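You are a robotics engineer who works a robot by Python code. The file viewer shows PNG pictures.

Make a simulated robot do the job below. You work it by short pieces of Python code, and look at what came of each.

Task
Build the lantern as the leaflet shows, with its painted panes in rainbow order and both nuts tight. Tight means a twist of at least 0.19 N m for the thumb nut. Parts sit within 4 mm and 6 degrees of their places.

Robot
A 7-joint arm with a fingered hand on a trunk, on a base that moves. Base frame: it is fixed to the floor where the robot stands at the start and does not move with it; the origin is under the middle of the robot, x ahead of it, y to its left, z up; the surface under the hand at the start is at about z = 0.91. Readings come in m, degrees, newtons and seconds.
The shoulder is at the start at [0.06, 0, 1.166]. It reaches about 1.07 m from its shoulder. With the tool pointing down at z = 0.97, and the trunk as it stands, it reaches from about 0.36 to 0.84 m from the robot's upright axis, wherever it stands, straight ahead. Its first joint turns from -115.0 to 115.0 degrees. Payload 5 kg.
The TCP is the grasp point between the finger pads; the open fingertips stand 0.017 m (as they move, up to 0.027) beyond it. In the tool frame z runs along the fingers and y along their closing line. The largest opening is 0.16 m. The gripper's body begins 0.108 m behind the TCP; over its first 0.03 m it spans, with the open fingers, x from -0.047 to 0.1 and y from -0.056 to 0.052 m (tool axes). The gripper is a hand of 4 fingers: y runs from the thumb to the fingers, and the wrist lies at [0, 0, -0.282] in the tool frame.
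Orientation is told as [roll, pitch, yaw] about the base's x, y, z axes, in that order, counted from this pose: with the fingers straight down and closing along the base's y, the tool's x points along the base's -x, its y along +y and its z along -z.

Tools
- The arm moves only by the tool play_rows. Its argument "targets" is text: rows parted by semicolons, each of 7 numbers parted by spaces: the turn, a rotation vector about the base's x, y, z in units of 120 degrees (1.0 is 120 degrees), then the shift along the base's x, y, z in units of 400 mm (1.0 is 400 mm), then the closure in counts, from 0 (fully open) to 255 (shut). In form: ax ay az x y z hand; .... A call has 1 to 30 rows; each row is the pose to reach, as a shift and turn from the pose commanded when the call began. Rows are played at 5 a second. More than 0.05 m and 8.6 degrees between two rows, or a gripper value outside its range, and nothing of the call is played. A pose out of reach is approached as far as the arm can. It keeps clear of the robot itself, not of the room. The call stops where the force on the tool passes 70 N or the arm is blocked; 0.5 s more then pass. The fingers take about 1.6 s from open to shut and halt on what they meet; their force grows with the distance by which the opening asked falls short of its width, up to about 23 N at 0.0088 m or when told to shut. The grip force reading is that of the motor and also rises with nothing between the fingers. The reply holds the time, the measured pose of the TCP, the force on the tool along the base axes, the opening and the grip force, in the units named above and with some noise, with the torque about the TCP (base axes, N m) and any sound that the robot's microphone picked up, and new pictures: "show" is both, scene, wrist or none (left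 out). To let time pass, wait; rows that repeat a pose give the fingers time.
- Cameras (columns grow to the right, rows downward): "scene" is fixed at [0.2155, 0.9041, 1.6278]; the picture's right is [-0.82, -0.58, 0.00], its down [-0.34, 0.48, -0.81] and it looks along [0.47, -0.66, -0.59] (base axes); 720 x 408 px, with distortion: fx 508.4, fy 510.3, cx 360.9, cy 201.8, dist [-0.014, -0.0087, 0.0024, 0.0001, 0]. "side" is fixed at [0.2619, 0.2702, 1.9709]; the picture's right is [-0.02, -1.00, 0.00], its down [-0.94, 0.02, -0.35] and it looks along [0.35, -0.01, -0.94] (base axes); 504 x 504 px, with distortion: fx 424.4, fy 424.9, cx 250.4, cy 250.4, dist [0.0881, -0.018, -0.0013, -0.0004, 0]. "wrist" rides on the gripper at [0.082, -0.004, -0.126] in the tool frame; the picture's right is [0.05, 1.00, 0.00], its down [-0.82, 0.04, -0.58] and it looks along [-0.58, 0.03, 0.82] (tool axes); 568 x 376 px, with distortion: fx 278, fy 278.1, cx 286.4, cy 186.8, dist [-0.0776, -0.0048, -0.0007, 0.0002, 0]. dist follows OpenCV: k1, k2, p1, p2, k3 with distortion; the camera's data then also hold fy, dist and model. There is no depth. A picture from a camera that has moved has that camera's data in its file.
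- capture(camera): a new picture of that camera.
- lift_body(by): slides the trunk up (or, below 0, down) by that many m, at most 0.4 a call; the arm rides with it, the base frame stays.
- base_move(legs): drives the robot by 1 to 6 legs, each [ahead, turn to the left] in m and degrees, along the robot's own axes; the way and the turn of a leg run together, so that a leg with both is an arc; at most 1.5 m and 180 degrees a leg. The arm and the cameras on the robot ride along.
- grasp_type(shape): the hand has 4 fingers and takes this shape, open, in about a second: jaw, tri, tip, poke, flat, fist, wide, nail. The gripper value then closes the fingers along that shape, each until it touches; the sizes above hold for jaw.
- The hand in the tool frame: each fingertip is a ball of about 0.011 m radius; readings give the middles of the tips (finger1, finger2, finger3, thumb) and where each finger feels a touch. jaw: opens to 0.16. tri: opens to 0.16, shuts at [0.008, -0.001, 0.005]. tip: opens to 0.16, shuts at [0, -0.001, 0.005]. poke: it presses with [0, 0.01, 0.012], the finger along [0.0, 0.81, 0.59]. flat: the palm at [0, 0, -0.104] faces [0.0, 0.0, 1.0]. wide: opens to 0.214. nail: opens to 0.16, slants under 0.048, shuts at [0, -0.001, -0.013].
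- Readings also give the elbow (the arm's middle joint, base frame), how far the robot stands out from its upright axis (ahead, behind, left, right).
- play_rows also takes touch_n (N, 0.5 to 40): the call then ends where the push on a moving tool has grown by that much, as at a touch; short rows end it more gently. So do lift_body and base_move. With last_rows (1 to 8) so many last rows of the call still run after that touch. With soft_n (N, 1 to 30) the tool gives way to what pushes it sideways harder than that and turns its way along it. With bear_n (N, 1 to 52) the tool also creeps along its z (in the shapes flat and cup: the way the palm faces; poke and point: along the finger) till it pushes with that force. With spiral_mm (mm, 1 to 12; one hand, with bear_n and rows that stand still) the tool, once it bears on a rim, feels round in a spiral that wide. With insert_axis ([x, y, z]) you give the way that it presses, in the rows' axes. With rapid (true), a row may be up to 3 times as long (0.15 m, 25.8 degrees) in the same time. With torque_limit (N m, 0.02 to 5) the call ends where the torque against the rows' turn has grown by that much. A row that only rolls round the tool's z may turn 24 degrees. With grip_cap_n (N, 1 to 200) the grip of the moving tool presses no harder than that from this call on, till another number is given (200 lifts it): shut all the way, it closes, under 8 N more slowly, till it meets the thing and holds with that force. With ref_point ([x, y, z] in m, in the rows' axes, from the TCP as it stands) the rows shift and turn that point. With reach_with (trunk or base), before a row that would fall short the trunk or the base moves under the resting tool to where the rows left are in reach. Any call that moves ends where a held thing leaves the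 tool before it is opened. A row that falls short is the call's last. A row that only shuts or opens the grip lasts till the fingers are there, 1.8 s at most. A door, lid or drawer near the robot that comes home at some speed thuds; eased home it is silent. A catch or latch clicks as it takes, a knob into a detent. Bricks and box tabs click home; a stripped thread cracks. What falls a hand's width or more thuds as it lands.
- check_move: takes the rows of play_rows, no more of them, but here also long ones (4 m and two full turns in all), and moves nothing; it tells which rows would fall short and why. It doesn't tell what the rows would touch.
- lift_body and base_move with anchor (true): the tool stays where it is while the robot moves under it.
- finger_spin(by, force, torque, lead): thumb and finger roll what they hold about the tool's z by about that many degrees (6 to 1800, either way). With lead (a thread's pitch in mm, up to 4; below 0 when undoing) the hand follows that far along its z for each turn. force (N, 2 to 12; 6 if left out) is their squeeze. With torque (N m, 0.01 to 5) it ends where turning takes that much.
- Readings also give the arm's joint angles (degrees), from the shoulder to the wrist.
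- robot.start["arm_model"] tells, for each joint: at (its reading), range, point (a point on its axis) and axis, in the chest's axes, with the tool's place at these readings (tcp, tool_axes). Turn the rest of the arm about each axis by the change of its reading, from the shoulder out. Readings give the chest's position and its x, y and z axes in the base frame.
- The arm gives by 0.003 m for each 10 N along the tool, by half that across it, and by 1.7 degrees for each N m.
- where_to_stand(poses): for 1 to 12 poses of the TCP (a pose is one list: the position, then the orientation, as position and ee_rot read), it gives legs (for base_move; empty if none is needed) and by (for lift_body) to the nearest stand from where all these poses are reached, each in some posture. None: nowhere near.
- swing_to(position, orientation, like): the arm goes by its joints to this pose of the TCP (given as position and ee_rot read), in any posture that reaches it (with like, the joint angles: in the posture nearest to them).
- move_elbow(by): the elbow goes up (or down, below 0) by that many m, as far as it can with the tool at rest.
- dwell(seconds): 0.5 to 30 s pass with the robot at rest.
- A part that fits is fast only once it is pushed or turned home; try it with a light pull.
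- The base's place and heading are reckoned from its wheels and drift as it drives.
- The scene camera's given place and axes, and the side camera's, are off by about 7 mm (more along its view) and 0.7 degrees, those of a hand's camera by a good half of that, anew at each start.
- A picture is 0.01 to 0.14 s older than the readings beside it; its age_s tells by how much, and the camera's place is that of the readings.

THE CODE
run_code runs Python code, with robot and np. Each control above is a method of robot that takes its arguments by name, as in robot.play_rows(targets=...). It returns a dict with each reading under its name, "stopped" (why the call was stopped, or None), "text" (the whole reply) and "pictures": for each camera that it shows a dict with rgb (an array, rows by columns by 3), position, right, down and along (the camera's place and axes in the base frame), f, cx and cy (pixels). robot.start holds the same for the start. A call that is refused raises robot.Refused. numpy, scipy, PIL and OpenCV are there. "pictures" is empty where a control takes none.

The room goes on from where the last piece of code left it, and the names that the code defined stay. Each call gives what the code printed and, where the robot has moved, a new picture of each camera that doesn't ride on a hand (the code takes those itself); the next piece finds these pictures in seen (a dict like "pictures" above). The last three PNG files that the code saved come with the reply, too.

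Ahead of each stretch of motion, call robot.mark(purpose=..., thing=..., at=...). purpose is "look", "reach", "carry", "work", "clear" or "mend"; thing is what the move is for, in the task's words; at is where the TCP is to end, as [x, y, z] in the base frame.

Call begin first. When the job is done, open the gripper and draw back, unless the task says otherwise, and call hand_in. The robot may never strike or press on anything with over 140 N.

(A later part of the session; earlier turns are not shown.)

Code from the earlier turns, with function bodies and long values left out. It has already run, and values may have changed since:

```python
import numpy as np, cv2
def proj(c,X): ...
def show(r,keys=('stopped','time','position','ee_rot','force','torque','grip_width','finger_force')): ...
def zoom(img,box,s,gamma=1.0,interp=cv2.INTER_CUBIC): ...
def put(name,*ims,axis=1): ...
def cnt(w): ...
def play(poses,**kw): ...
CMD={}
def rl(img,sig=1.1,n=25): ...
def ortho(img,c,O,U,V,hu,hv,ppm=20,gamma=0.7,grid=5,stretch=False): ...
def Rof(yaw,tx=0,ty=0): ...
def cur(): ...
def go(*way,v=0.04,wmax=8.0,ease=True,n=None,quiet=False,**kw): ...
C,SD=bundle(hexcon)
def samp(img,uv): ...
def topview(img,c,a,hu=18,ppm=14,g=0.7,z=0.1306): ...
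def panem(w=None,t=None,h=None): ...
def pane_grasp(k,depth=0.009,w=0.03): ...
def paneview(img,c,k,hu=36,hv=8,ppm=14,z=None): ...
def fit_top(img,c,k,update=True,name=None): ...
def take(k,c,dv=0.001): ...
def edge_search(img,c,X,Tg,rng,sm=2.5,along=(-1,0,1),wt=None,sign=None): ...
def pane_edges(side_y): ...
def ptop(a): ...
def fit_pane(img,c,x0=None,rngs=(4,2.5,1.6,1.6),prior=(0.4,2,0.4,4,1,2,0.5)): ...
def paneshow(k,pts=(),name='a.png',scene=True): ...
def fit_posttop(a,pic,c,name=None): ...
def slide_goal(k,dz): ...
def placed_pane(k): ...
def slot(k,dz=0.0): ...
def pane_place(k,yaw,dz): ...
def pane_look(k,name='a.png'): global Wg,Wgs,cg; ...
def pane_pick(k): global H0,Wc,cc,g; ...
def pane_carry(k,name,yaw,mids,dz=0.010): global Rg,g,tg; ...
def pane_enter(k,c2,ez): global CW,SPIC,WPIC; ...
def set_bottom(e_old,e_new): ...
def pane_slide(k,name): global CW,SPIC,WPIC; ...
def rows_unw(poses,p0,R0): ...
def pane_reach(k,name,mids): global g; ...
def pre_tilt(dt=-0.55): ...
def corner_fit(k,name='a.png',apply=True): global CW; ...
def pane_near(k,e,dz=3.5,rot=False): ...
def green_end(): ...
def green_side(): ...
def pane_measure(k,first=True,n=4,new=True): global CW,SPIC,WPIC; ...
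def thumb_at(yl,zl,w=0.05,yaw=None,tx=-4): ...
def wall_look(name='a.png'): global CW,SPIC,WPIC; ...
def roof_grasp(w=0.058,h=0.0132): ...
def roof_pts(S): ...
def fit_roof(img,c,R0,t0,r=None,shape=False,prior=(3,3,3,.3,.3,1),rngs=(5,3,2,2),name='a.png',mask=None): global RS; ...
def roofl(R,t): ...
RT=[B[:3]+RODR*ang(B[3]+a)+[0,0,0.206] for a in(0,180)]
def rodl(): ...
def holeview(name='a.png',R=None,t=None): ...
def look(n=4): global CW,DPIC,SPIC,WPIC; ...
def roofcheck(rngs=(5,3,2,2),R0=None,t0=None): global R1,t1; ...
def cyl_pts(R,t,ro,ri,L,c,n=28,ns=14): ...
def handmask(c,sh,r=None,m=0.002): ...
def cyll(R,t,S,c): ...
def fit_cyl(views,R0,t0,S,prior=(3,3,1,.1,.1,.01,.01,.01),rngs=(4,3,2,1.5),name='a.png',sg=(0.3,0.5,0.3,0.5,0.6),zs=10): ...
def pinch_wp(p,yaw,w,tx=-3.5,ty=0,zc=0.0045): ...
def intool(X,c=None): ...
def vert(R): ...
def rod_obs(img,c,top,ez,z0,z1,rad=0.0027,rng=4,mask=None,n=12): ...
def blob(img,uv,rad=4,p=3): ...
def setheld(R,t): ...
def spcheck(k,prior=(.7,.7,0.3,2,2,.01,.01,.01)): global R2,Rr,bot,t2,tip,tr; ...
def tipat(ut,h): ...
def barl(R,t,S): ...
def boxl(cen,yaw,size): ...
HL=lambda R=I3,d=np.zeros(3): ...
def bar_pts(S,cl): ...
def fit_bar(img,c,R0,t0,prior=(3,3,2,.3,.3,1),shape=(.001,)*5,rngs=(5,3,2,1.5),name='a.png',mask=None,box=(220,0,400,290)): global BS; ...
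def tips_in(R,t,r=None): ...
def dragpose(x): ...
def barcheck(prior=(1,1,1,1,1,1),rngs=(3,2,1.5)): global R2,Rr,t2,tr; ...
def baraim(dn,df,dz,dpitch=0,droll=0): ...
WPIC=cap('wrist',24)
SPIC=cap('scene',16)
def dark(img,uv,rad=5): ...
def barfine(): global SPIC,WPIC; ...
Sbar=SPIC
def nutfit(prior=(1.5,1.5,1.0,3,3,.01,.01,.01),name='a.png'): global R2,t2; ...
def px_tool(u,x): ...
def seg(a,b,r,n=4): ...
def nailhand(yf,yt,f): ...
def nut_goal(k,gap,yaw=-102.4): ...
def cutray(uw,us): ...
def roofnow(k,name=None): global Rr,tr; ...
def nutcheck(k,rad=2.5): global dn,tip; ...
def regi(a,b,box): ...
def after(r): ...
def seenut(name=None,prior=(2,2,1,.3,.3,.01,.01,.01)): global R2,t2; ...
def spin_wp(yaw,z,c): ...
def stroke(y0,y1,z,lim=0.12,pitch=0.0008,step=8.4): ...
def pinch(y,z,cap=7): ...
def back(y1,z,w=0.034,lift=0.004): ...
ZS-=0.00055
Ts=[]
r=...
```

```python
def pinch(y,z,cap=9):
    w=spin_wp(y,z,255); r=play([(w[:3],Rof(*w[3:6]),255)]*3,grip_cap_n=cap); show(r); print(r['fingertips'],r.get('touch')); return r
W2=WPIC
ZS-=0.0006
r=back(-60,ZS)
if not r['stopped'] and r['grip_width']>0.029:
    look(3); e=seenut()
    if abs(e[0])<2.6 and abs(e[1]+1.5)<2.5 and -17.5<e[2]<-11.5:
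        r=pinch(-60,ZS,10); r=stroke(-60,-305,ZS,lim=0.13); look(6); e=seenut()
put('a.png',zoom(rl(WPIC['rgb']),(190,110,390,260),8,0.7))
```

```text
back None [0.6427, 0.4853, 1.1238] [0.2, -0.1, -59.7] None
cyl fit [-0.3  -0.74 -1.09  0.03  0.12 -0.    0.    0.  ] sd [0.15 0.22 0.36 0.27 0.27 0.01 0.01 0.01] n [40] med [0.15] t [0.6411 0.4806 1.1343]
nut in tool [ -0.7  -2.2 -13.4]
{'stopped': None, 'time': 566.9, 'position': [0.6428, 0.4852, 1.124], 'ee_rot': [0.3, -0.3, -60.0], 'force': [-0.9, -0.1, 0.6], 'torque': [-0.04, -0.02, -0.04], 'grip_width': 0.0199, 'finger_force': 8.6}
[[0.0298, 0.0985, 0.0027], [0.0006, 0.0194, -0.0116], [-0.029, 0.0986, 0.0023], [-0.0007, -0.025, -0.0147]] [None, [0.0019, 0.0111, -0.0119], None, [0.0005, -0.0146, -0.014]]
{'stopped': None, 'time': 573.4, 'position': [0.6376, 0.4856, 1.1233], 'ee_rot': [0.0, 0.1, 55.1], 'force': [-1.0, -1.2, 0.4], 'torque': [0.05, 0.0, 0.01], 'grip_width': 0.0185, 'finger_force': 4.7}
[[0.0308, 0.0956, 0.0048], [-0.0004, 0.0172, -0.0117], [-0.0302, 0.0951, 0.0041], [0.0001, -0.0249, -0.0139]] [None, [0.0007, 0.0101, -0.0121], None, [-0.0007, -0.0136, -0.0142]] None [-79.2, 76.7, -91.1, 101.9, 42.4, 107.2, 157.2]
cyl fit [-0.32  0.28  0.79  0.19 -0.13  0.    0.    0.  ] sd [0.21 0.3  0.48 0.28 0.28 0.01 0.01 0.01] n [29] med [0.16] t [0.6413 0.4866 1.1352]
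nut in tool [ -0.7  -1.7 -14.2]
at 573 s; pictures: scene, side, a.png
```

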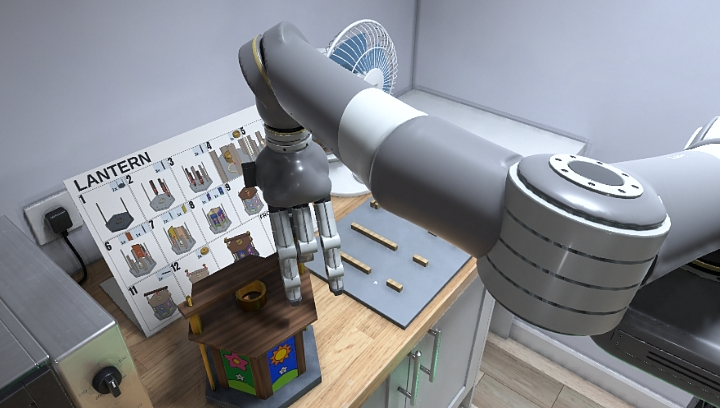

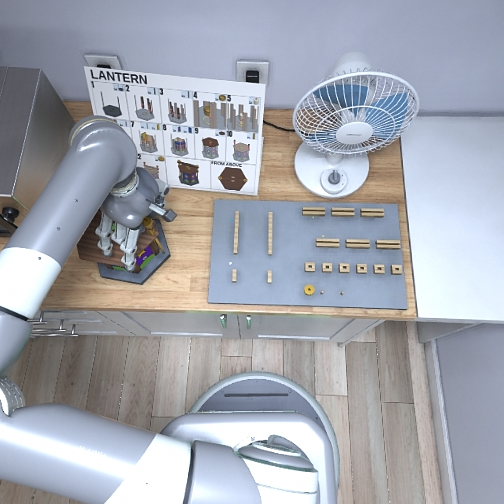

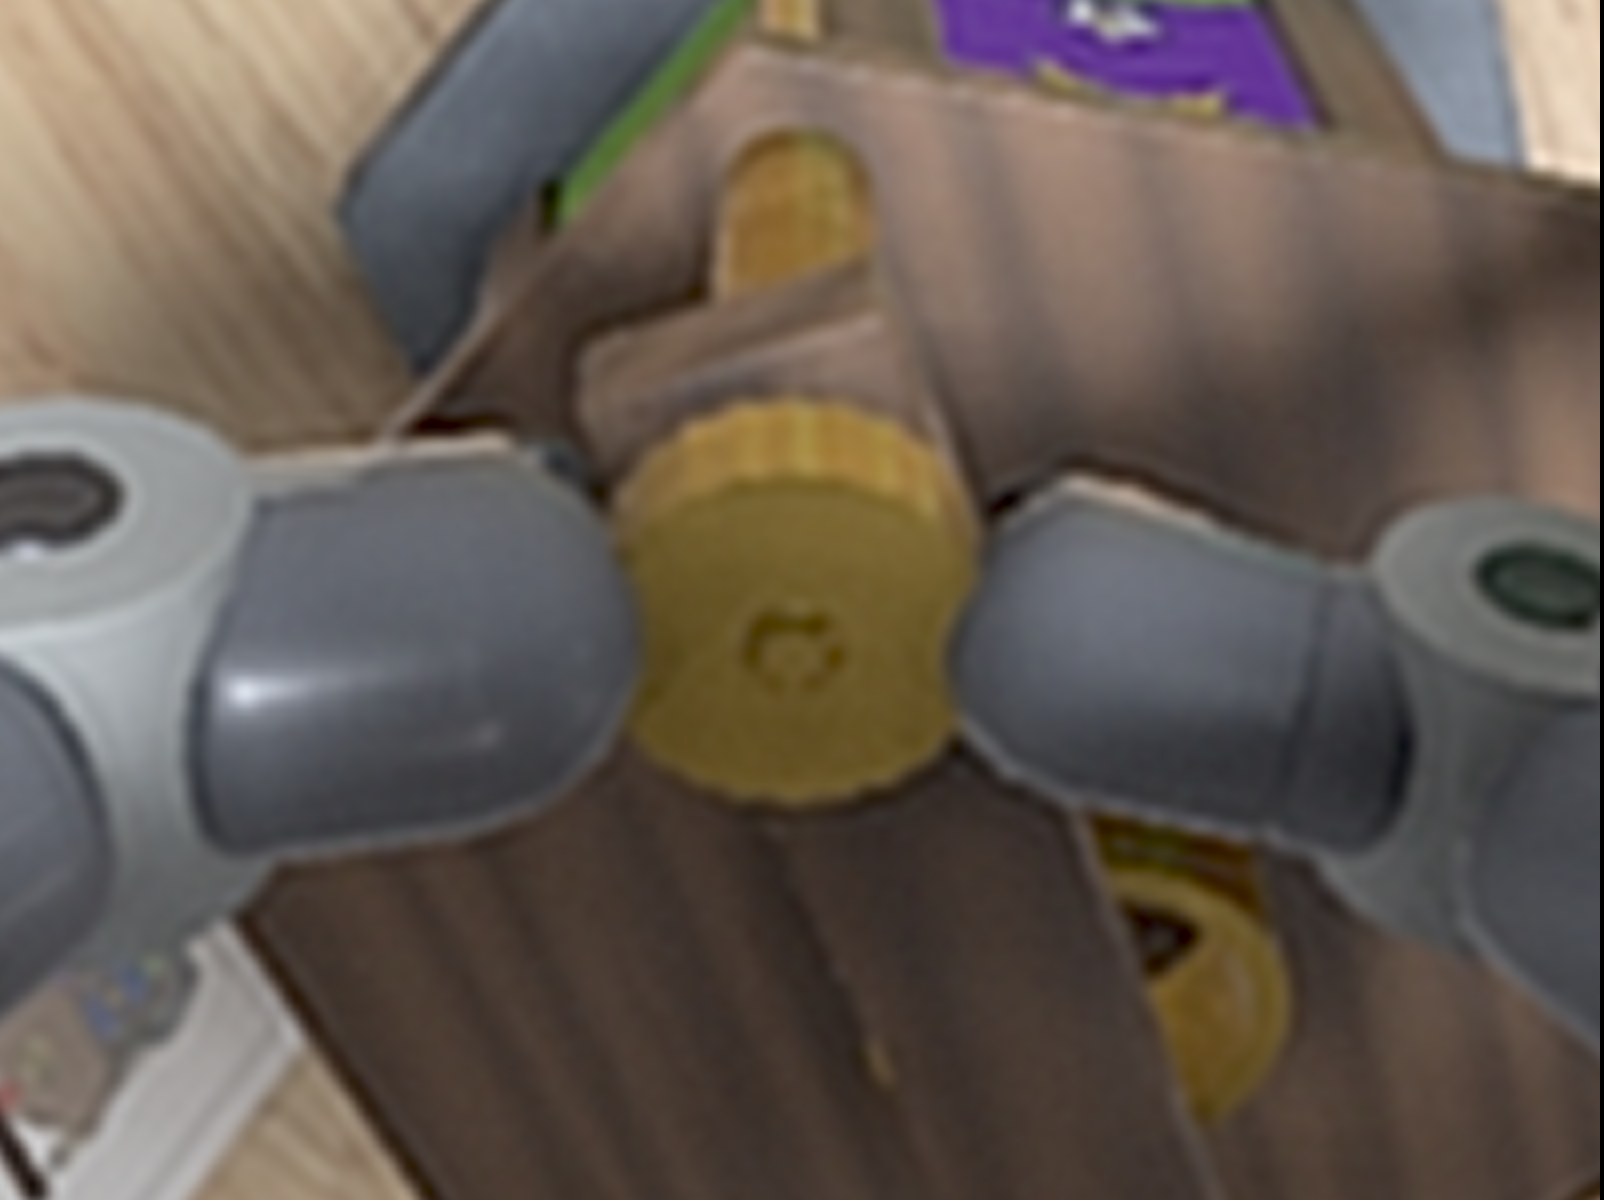

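```python
ZS-=0.0009
r=back(-60,ZS)
look(8); e=seenut()
e2=np.cross([0,0,1],C['S']['t']-RT[0]); e2/=np.linalg.norm(e2); e2*=np.sign(e2@C['S']['R'][:,0])
a=Sbar['rgb'] if isinstance(Sbar,dict) else Sbar
put('a.png',ortho(rl(SPIC['rgb']),C['S'],RT[0]-[0,0,0.008],e2,[0,0,1],28,32,ppm=14,grid=5,gamma=0.55),ortho(rl(a),C['S'],RT[0]-[0,0,0.008],e2,[0,0,1],28,32,ppm=14,grid=5,gamma=0.55))
u=proj(C['S'],np.array([0.53,0.1126,0.927])).astype(int); v=proj(C['S'],np.array([0.532,0.325,0.92])).astype(int)
put('b.png',zoom(rl(SPIC['rgb']),(u[0]-15,u[1]-15,u[0]+15,u[1]+15),24,0.7),zoom(rl(SPIC['rgb']),(v[0]-15,v[1]-15,v[0]+15,v[1]+15),24,0.7))
put('c.png',zoom(rl(WPIC['rgb']),(240,110,340,220),12,0.55))
```

```text
back None [0.6419, 0.4849, 1.1218] [0.3, -0.1, -59.7] None
cyl fit [-0.1  -0.4  -0.4  -0.06  0.13 -0.    0.    0.  ] sd [0.15 0.24 0.38 0.27 0.27 0.01 0.01 0.01] n [39] med [0.19] t [0.6396 0.4813 1.1332]
nut in tool [ -1.   -2.  -13.8]
at 580 s; pictures: scene, side, a.png, b.png, c.png
```

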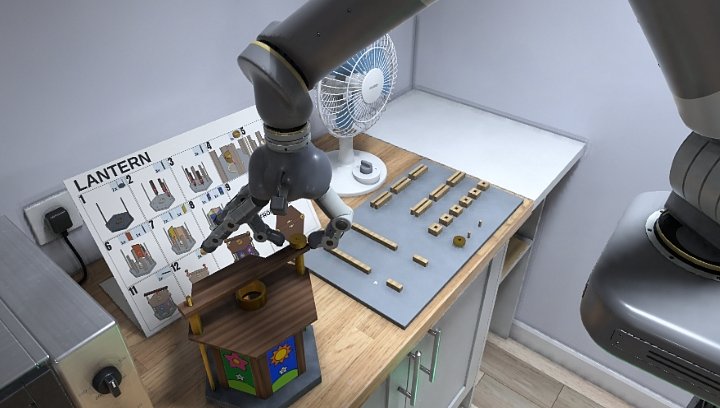

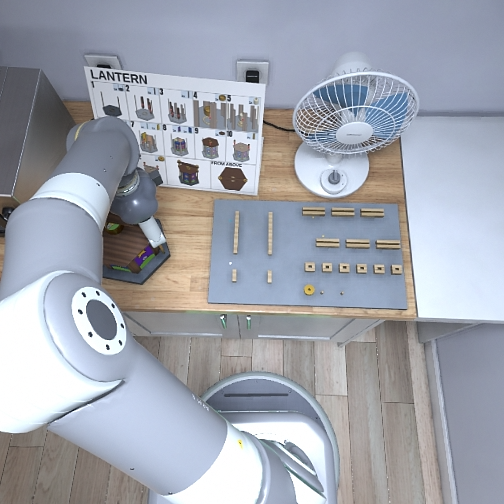

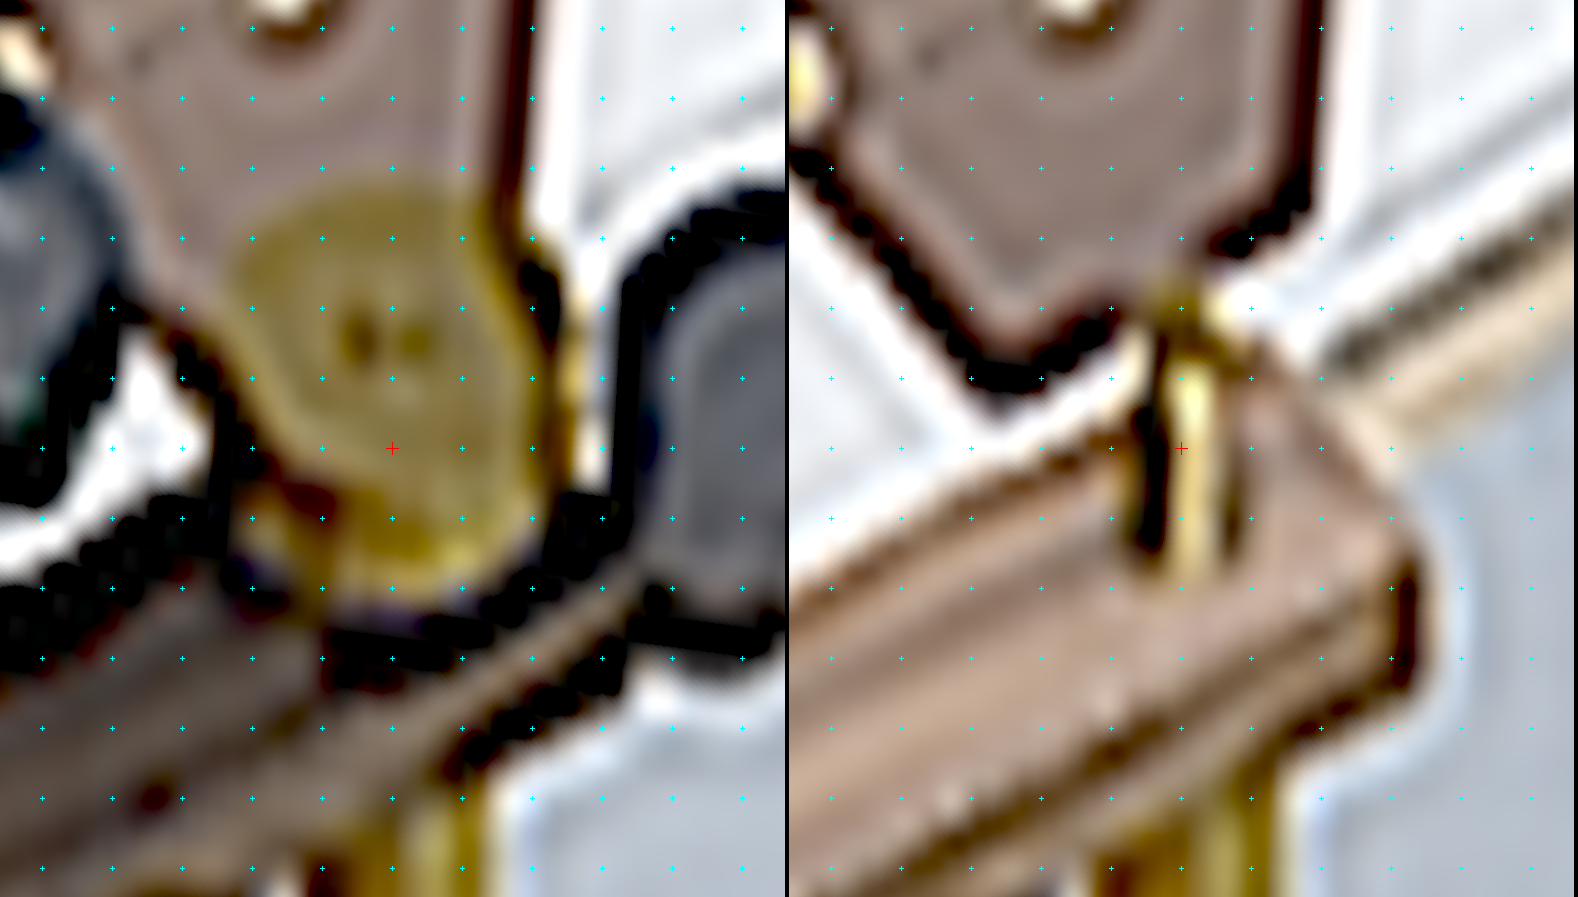

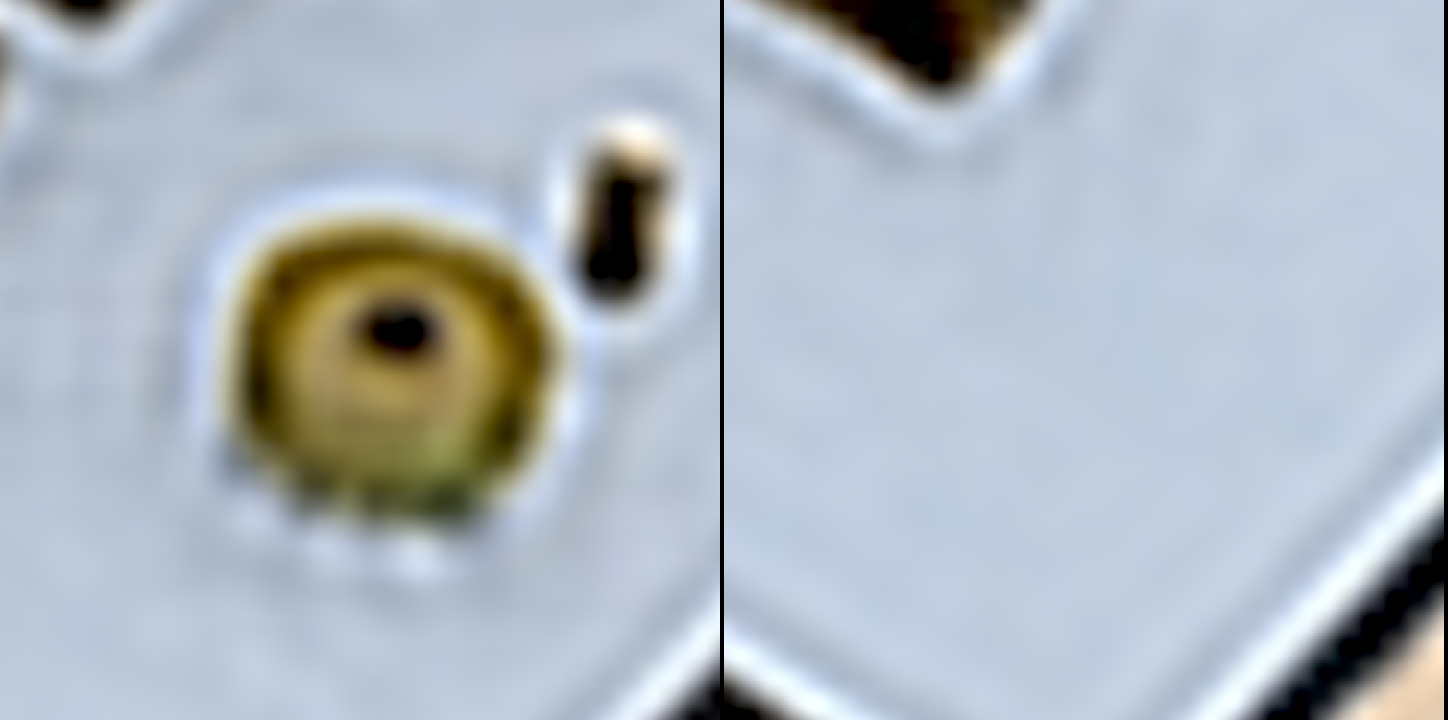

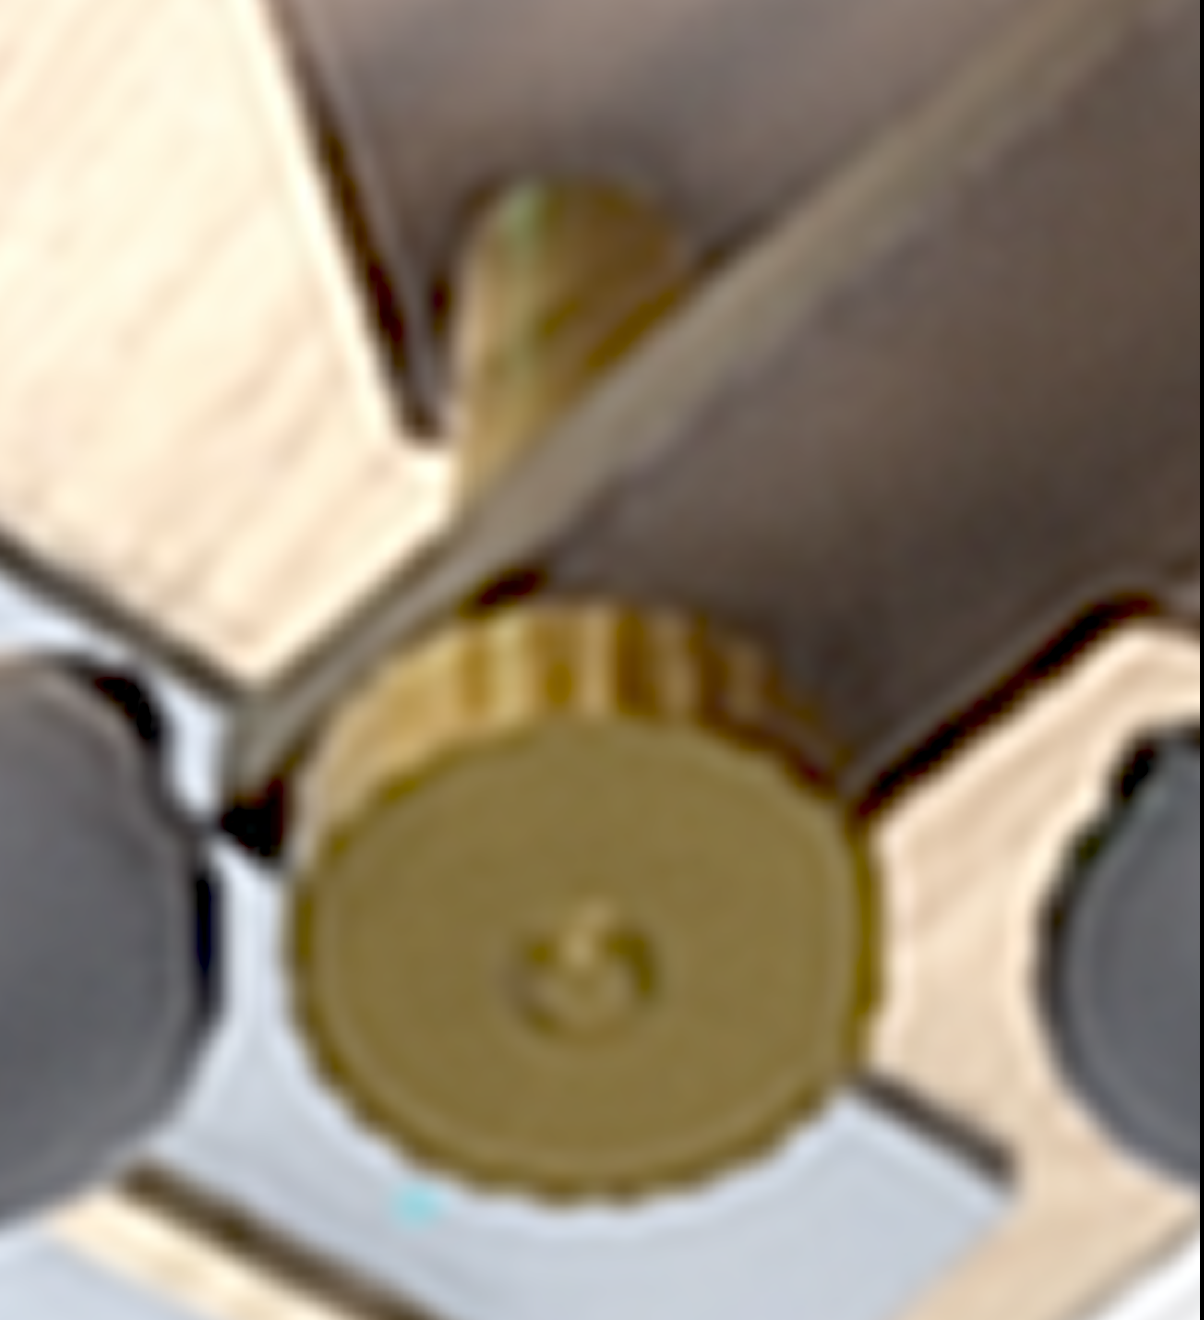

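```python
r=pinch(-60,ZS-0.0003,10); r=stroke(-60,-305,ZS-0.0003,lim=0.13); look(6); e=seenut()
put('a.png',zoom(rl(WPIC['rgb']),(190,110,390,260),8,0.7))
```

```text
{'stopped': None, 'time': 582.1, 'position': [0.6414, 0.4849, 1.1218], 'ee_rot': [0.3, -0.1, -59.9], 'force': [1.4, 0.8, -0.3], 'torque': [0.05, -0.02, 0.01], 'grip_width': 0.0202, 'finger_force': 9.8}
[[0.0302, 0.1031, 0.0014], [-0.0001, 0.019, -0.0116], [-0.0297, 0.1033, 0.0004], [-0.0003, -0.0253, -0.0144]] [None, [0.0002, 0.0113, -0.0116], None, [0.0003, -0.0155, -0.0136]]
{'stopped': None, 'time': 588.5, 'position': [0.6383, 0.4841, 1.1214], 'ee_rot': [0.1, -0.2, 55.0], 'force': [-3.1, 3.0, -0.3], 'torque': [-0.03, 0.01, 0.04], 'grip_width': 0.0196, 'finger_force': 9.8}
[[0.0299, 0.0936, 0.004], [-0.0001, 0.019, -0.0116], [-0.0303, 0.0949, 0.0037], [-0.0003, -0.0253, -0.0144]] [None, [0.0018, 0.0109, -0.0121], None, [-0.0012, -0.0154, -0.0132]] None [-79.1, 76.6, -90.9, 102.1, 42.9, 107.1, 156.9]
cyl fit [-0.63 -0.51  1.78  0.11 -0.12  0.    0.    0.  ] sd [0.19 0.29 0.45 0.28 0.28 0.01 0.01 0.01] n [26] med [0.15] t [0.6411 0.4852 1.1339]
nut in tool [ -0.2  -1.8 -15.6]
at 588 s; pictures: scene, side, a.png
```

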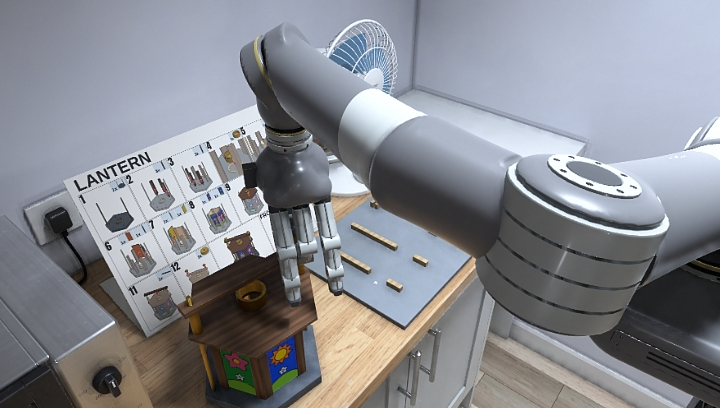

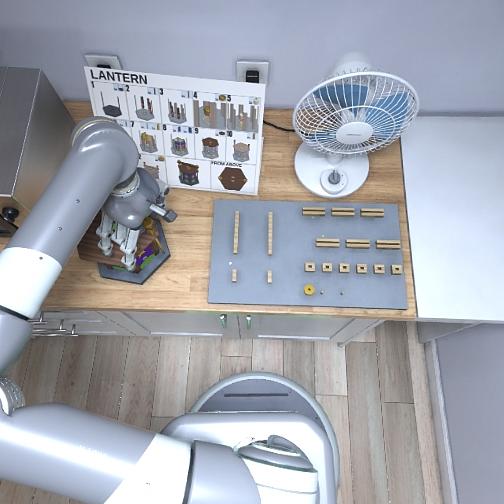

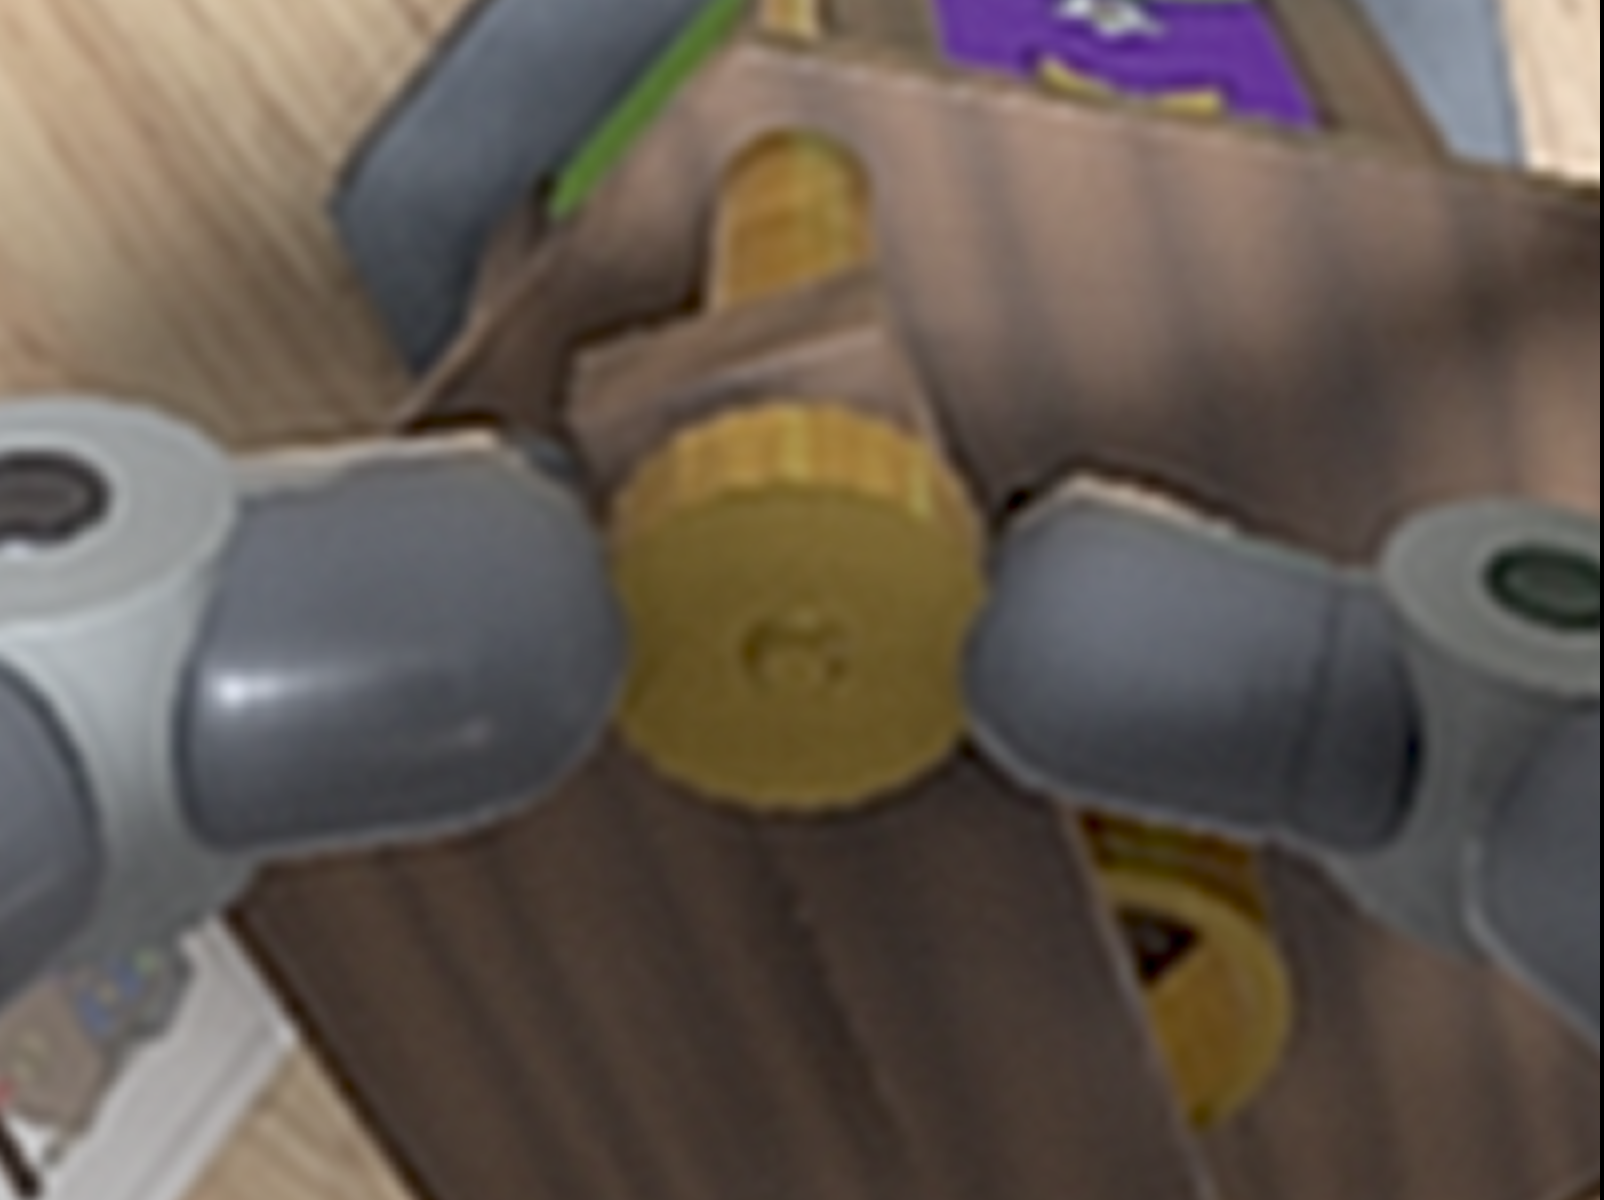

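```python
ZS-=0.0006
r=back(-60,ZS)
if not r['stopped'] and r['grip_width']>0.029:
    look(3); e=seenut()
    if abs(e[0])<2.6 and abs(e[1]+1.5)<2.5 and -16<e[2]<-12:
        r=pinch(-60,ZS,10); r=stroke(-60,-305,ZS,lim=0.13); look(6); e=seenut()
put('a.png',zoom(rl(WPIC['rgb']),(190,110,390,260),8,0.7))
```

```text
back None [0.6406, 0.4833, 1.1214] [0.2, -0.2, -59.8] None
cyl fit [ 0.17 -0.15 -2.52  0.06  0.21 -0.    0.    0.  ] sd [0.15 0.22 0.37 0.27 0.27 0.01 0.01 0.01] n [38] med [0.17] t [0.6401 0.4813 1.1327]
nut in tool [ -0.5  -1.7 -13.1]
{'stopped': None, 'time': 597.0, 'position': [0.6406, 0.4834, 1.121], 'ee_rot': [0.2, -0.1, -59.9], 'force': [0.8, 0.1, -0.7], 'torque': [-0.02, 0.03, 0.03], 'grip_width': 0.0201, 'finger_force': 9.1}
[[0.0295, 0.1115, -0.003], [0.0003, 0.0184, -0.0118], [-0.0304, 0.1127, -0.0048], [-0.0001, -0.0234, -0.0142]] [None, [-0.0009, 0.0112, -0.0116], None, [0.0024, -0.0151, -0.0137]]
{'stopped': None, 'time': 603.4, 'position': [0.6381, 0.4844, 1.1205], 'ee_rot': [-0.1, 0.1, 55.4], 'force': [2.0, 0.0, 2.3], 'torque': [-0.02, -0.01, 0.1], 'grip_width': 0.0194, 'finger_force': 10.1}
[[0.0293, 0.094, 0.0047], [0.0003, 0.0184, -0.0118], [-0.0304, 0.0947, 0.0051], [-0.0001, -0.0234, -0.0142]] [None, [-0.0005, 0.0105, -0.0115], None, [0.002, -0.014, -0.0139]] None [-79.2, 76.4, -90.6, 102.0, 42.7, 106.3, 157.3]
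cyl fit [-0.29 -0.27  1.99  0.23 -0.04  0.    0.    0.  ] sd [0.19 0.3  0.47 0.28 0.28 0.01 0.01 0.01] n [28] med [0.19] t [0.6404 0.4867 1.1336]
nut in tool [ -0.1  -1.7 -15. ]
at 603 s; pictures: scene, side, a.png
```

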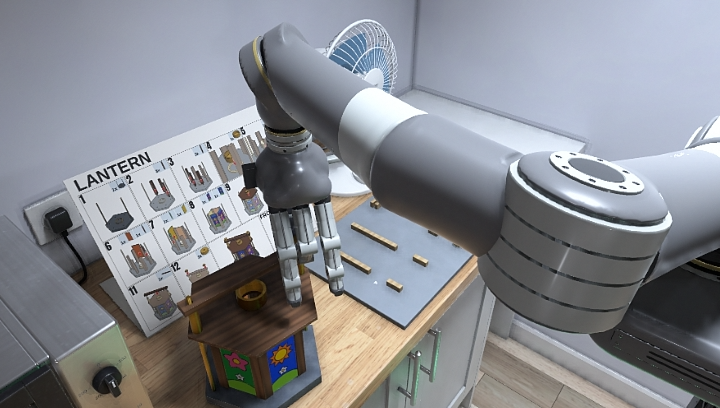

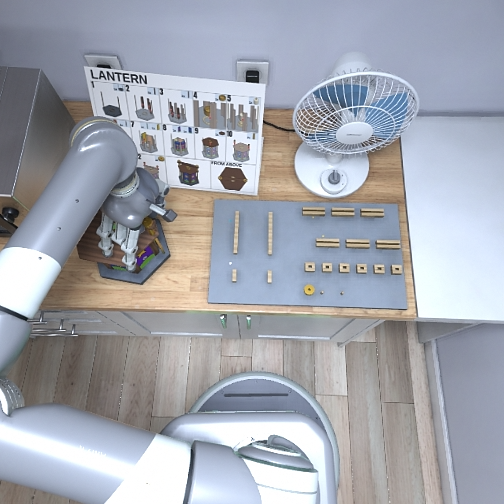

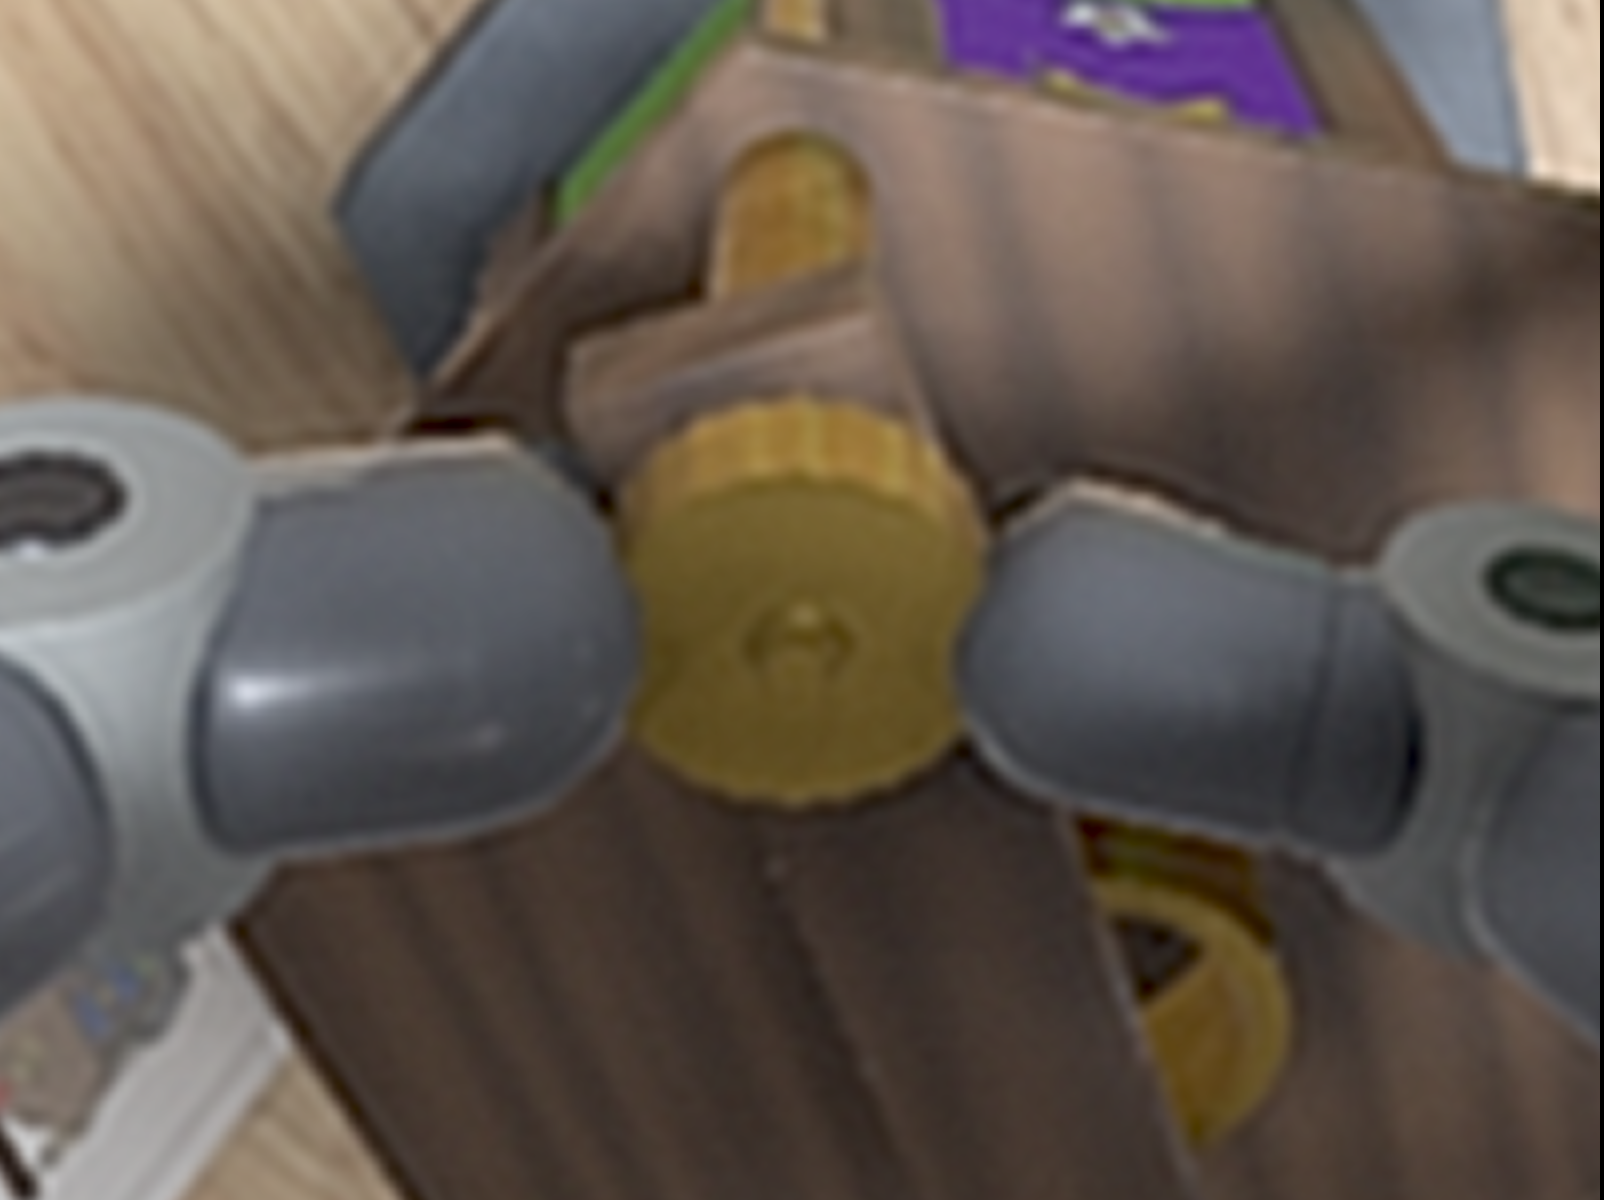

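```python
look(10)
a=Sbar['rgb'] if isinstance(Sbar,dict) else Sbar
put('a.png',zoom(rl(a),(170,265,290,400),7,0.7),zoom(rl(SPIC['rgb']),(170,265,290,400),7,0.7))
for nm,box in(('base front',(205,385,290,406)),('panes',(218,355,300,392)),('roof left',(186,328,230,352)),('bar end',(175,298,200,322)),('chim',(232,285,272,312))): print(nm,regi(a,SPIC['rgb'],box))
put('b.png',zoom(rl(WPIC['rgb']),(0,0,568,376),3,0.7))
```

```text
base front (0.992, array([0.04, 0.15]))
panes (0.977, array([ 0.01, -0.02]))
Traceback (most recent call last):
  File "code279", line 4, in <module>
    for nm,box in(('base front',(205,385,290,406)),('panes',(218,355,300,392)),('roof left',(186,328,230,352)),('bar end',(175,298,200,322)),('chim',(232,285,272,312))): print(nm,regi(a,SPIC['rgb'],box))
                                                                                                                                                                                   ~~~~^^^^^^^^^^^^^^^^^^^
  File "code265", line 9, in regi
    cc,W=cv2.findTransformECC(A[y0:y1,x0:x1],Bm,W,cv2.MOTION_TRANSLATION,(3,100,1e-6),None,1); return round(cc,3),(W[:,2]-[x0,y0]).round(2)
         ~~~~~~~~~~~~~~~~~~~~^^^^^^^^^^^^^^^^^^^^^^^^^^^^^^^^^^^^^^^^^^^^^^^^^^^^^^^^^^^^^^^^
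cv2.error: OpenCV(4.12.0) /io/opencv/modules/video/src/ecc.cpp:589: error: (-7:Iterations do not converge) The algorithm stopped before its convergence. The correlation is going to be minimized. Images may be uncorrelated or non-overlapped in function 'findTransformECC'
at 603 s; pictures: a.png
```

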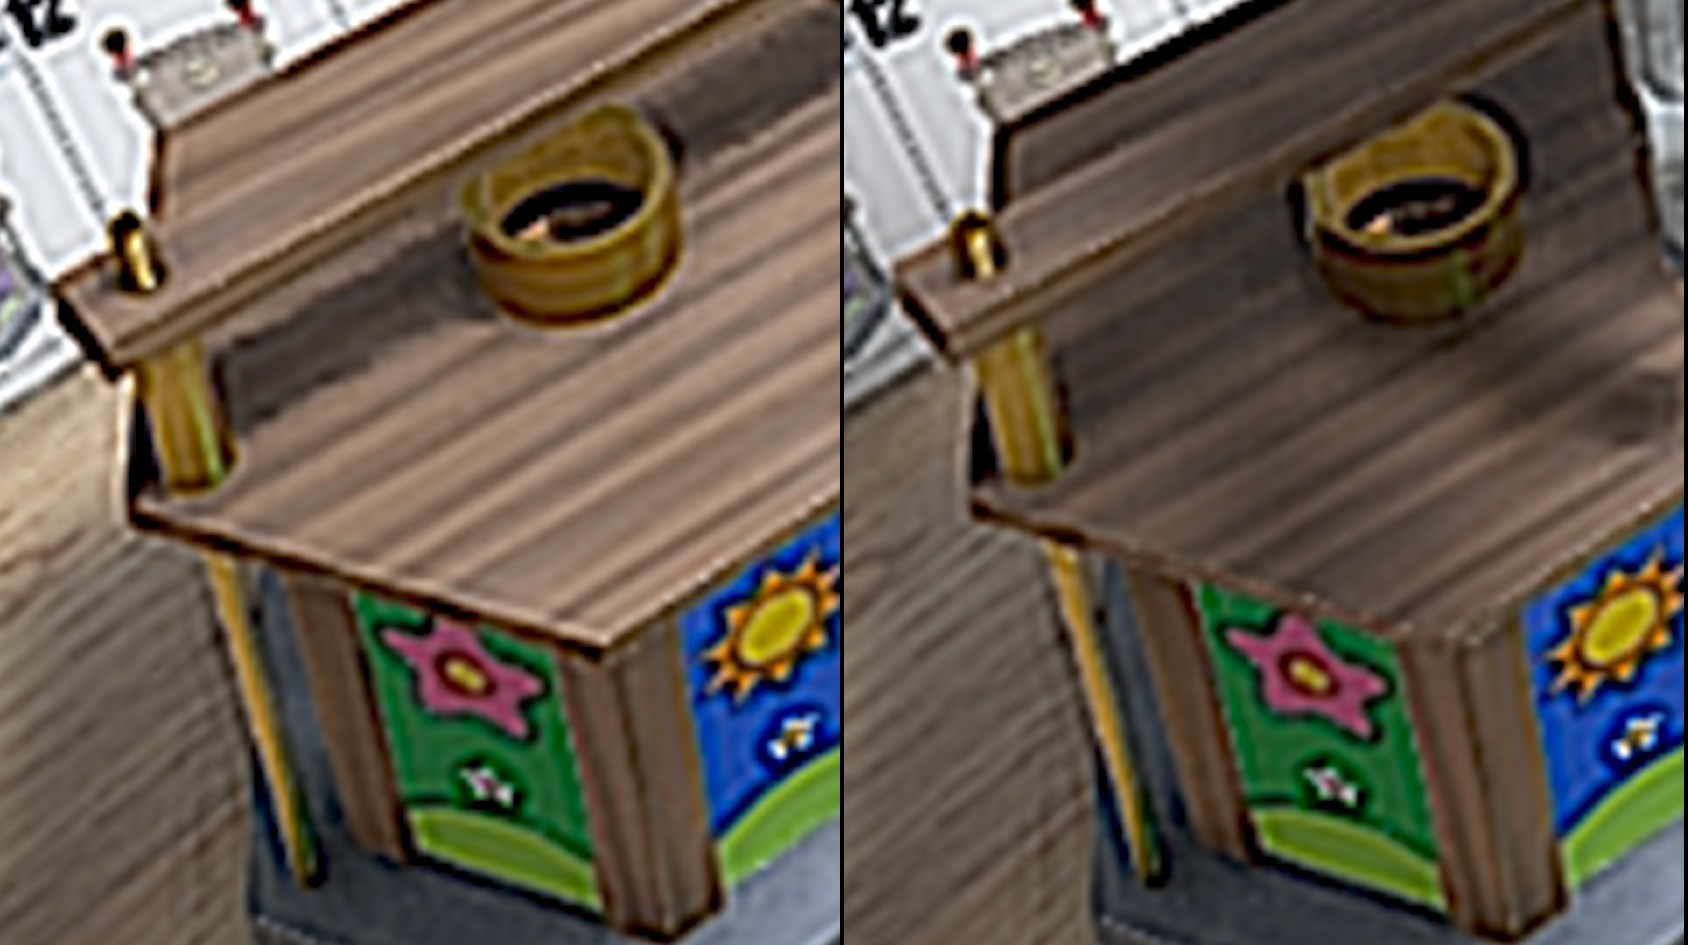

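```python
SB=Sbar['rgb'] if isinstance(Sbar,dict) else Sbar
def farend(img):
    """rise (mm) of the bar's far end and of the roof's far corner against the picture before the nuts"""
    out=[]
    for X0,T0,L in (((-0.1025,0.0,0.193),(0,1,0),0.008),((-0.09,0.0109,0.193),(1,0,0),0.001)):
        pass
    def edge(im,p0,p1,rng=3.5):
        p0=np.array(p0,float); p1=np.array(p1,float); t=(p1-p0)/np.linalg.norm(p1-p0); n=np.array([-t[1],t[0]]); s=np.arange(-rng,rng+.01,.05)
        P=np.linspace(p0,p1,12)[:,None]+s[None,:,None]*n; v=samp(im,P).sum(-1).mean(0); g=np.abs(np.gradient(v)); w=np.clip(g-0.6*g.max(),0,None); return (s*w).sum()/w.sum(),n
    for nm,p0,p1 in(('bar end top',(178.5,304.3),(183.5,301.6)),('roof far edge',(197,280.8),(240,261))):
        a,n=edge(SB,p0,p1); b,_=edge(img,p0,p1); out.append(round(float(-(b-a)/n[1]),2))
    return out
print('px up',farend(SPIC['rgb']))
robot.mark(purpose='mend',thing='thumb nut',at=[0.640,0.484,1.121])
r=stroke(-305,-238,ZS-0.0005,lim=0.3); look(8); print('px up',farend(SPIC['rgb']))
put('a.png',zoom(rl(SB),(170,265,290,400),7,0.7),zoom(rl(SPIC['rgb']),(170,265,290,400),7,0.7))
```

```text
px up [2.33, 0.48]
{'stopped': None, 'time': 605.4, 'position': [0.6381, 0.4818, 1.1205], 'ee_rot': [0.2, -0.1, 122.4], 'force': [4.2, 0.2, 0.7], 'torque': [0.01, 0.04, -0.09], 'grip_width': 0.0188, 'finger_force': 10.2}
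[[0.0293, 0.094, 0.0047], [-0.0004, 0.0179, -0.0118], [-0.0304, 0.0947, 0.0051], [0.0003, -0.0241, -0.0157]] [None, [-0.0001, 0.0097, -0.0115], None, [-0.0003, -0.014, -0.0139]] None [-77.6, 62.1, -78.9, 102.1, 37.7, 89.1, 102.3]
px up [1.5, 0.49]
at 605 s; pictures: scene, side, a.png
```

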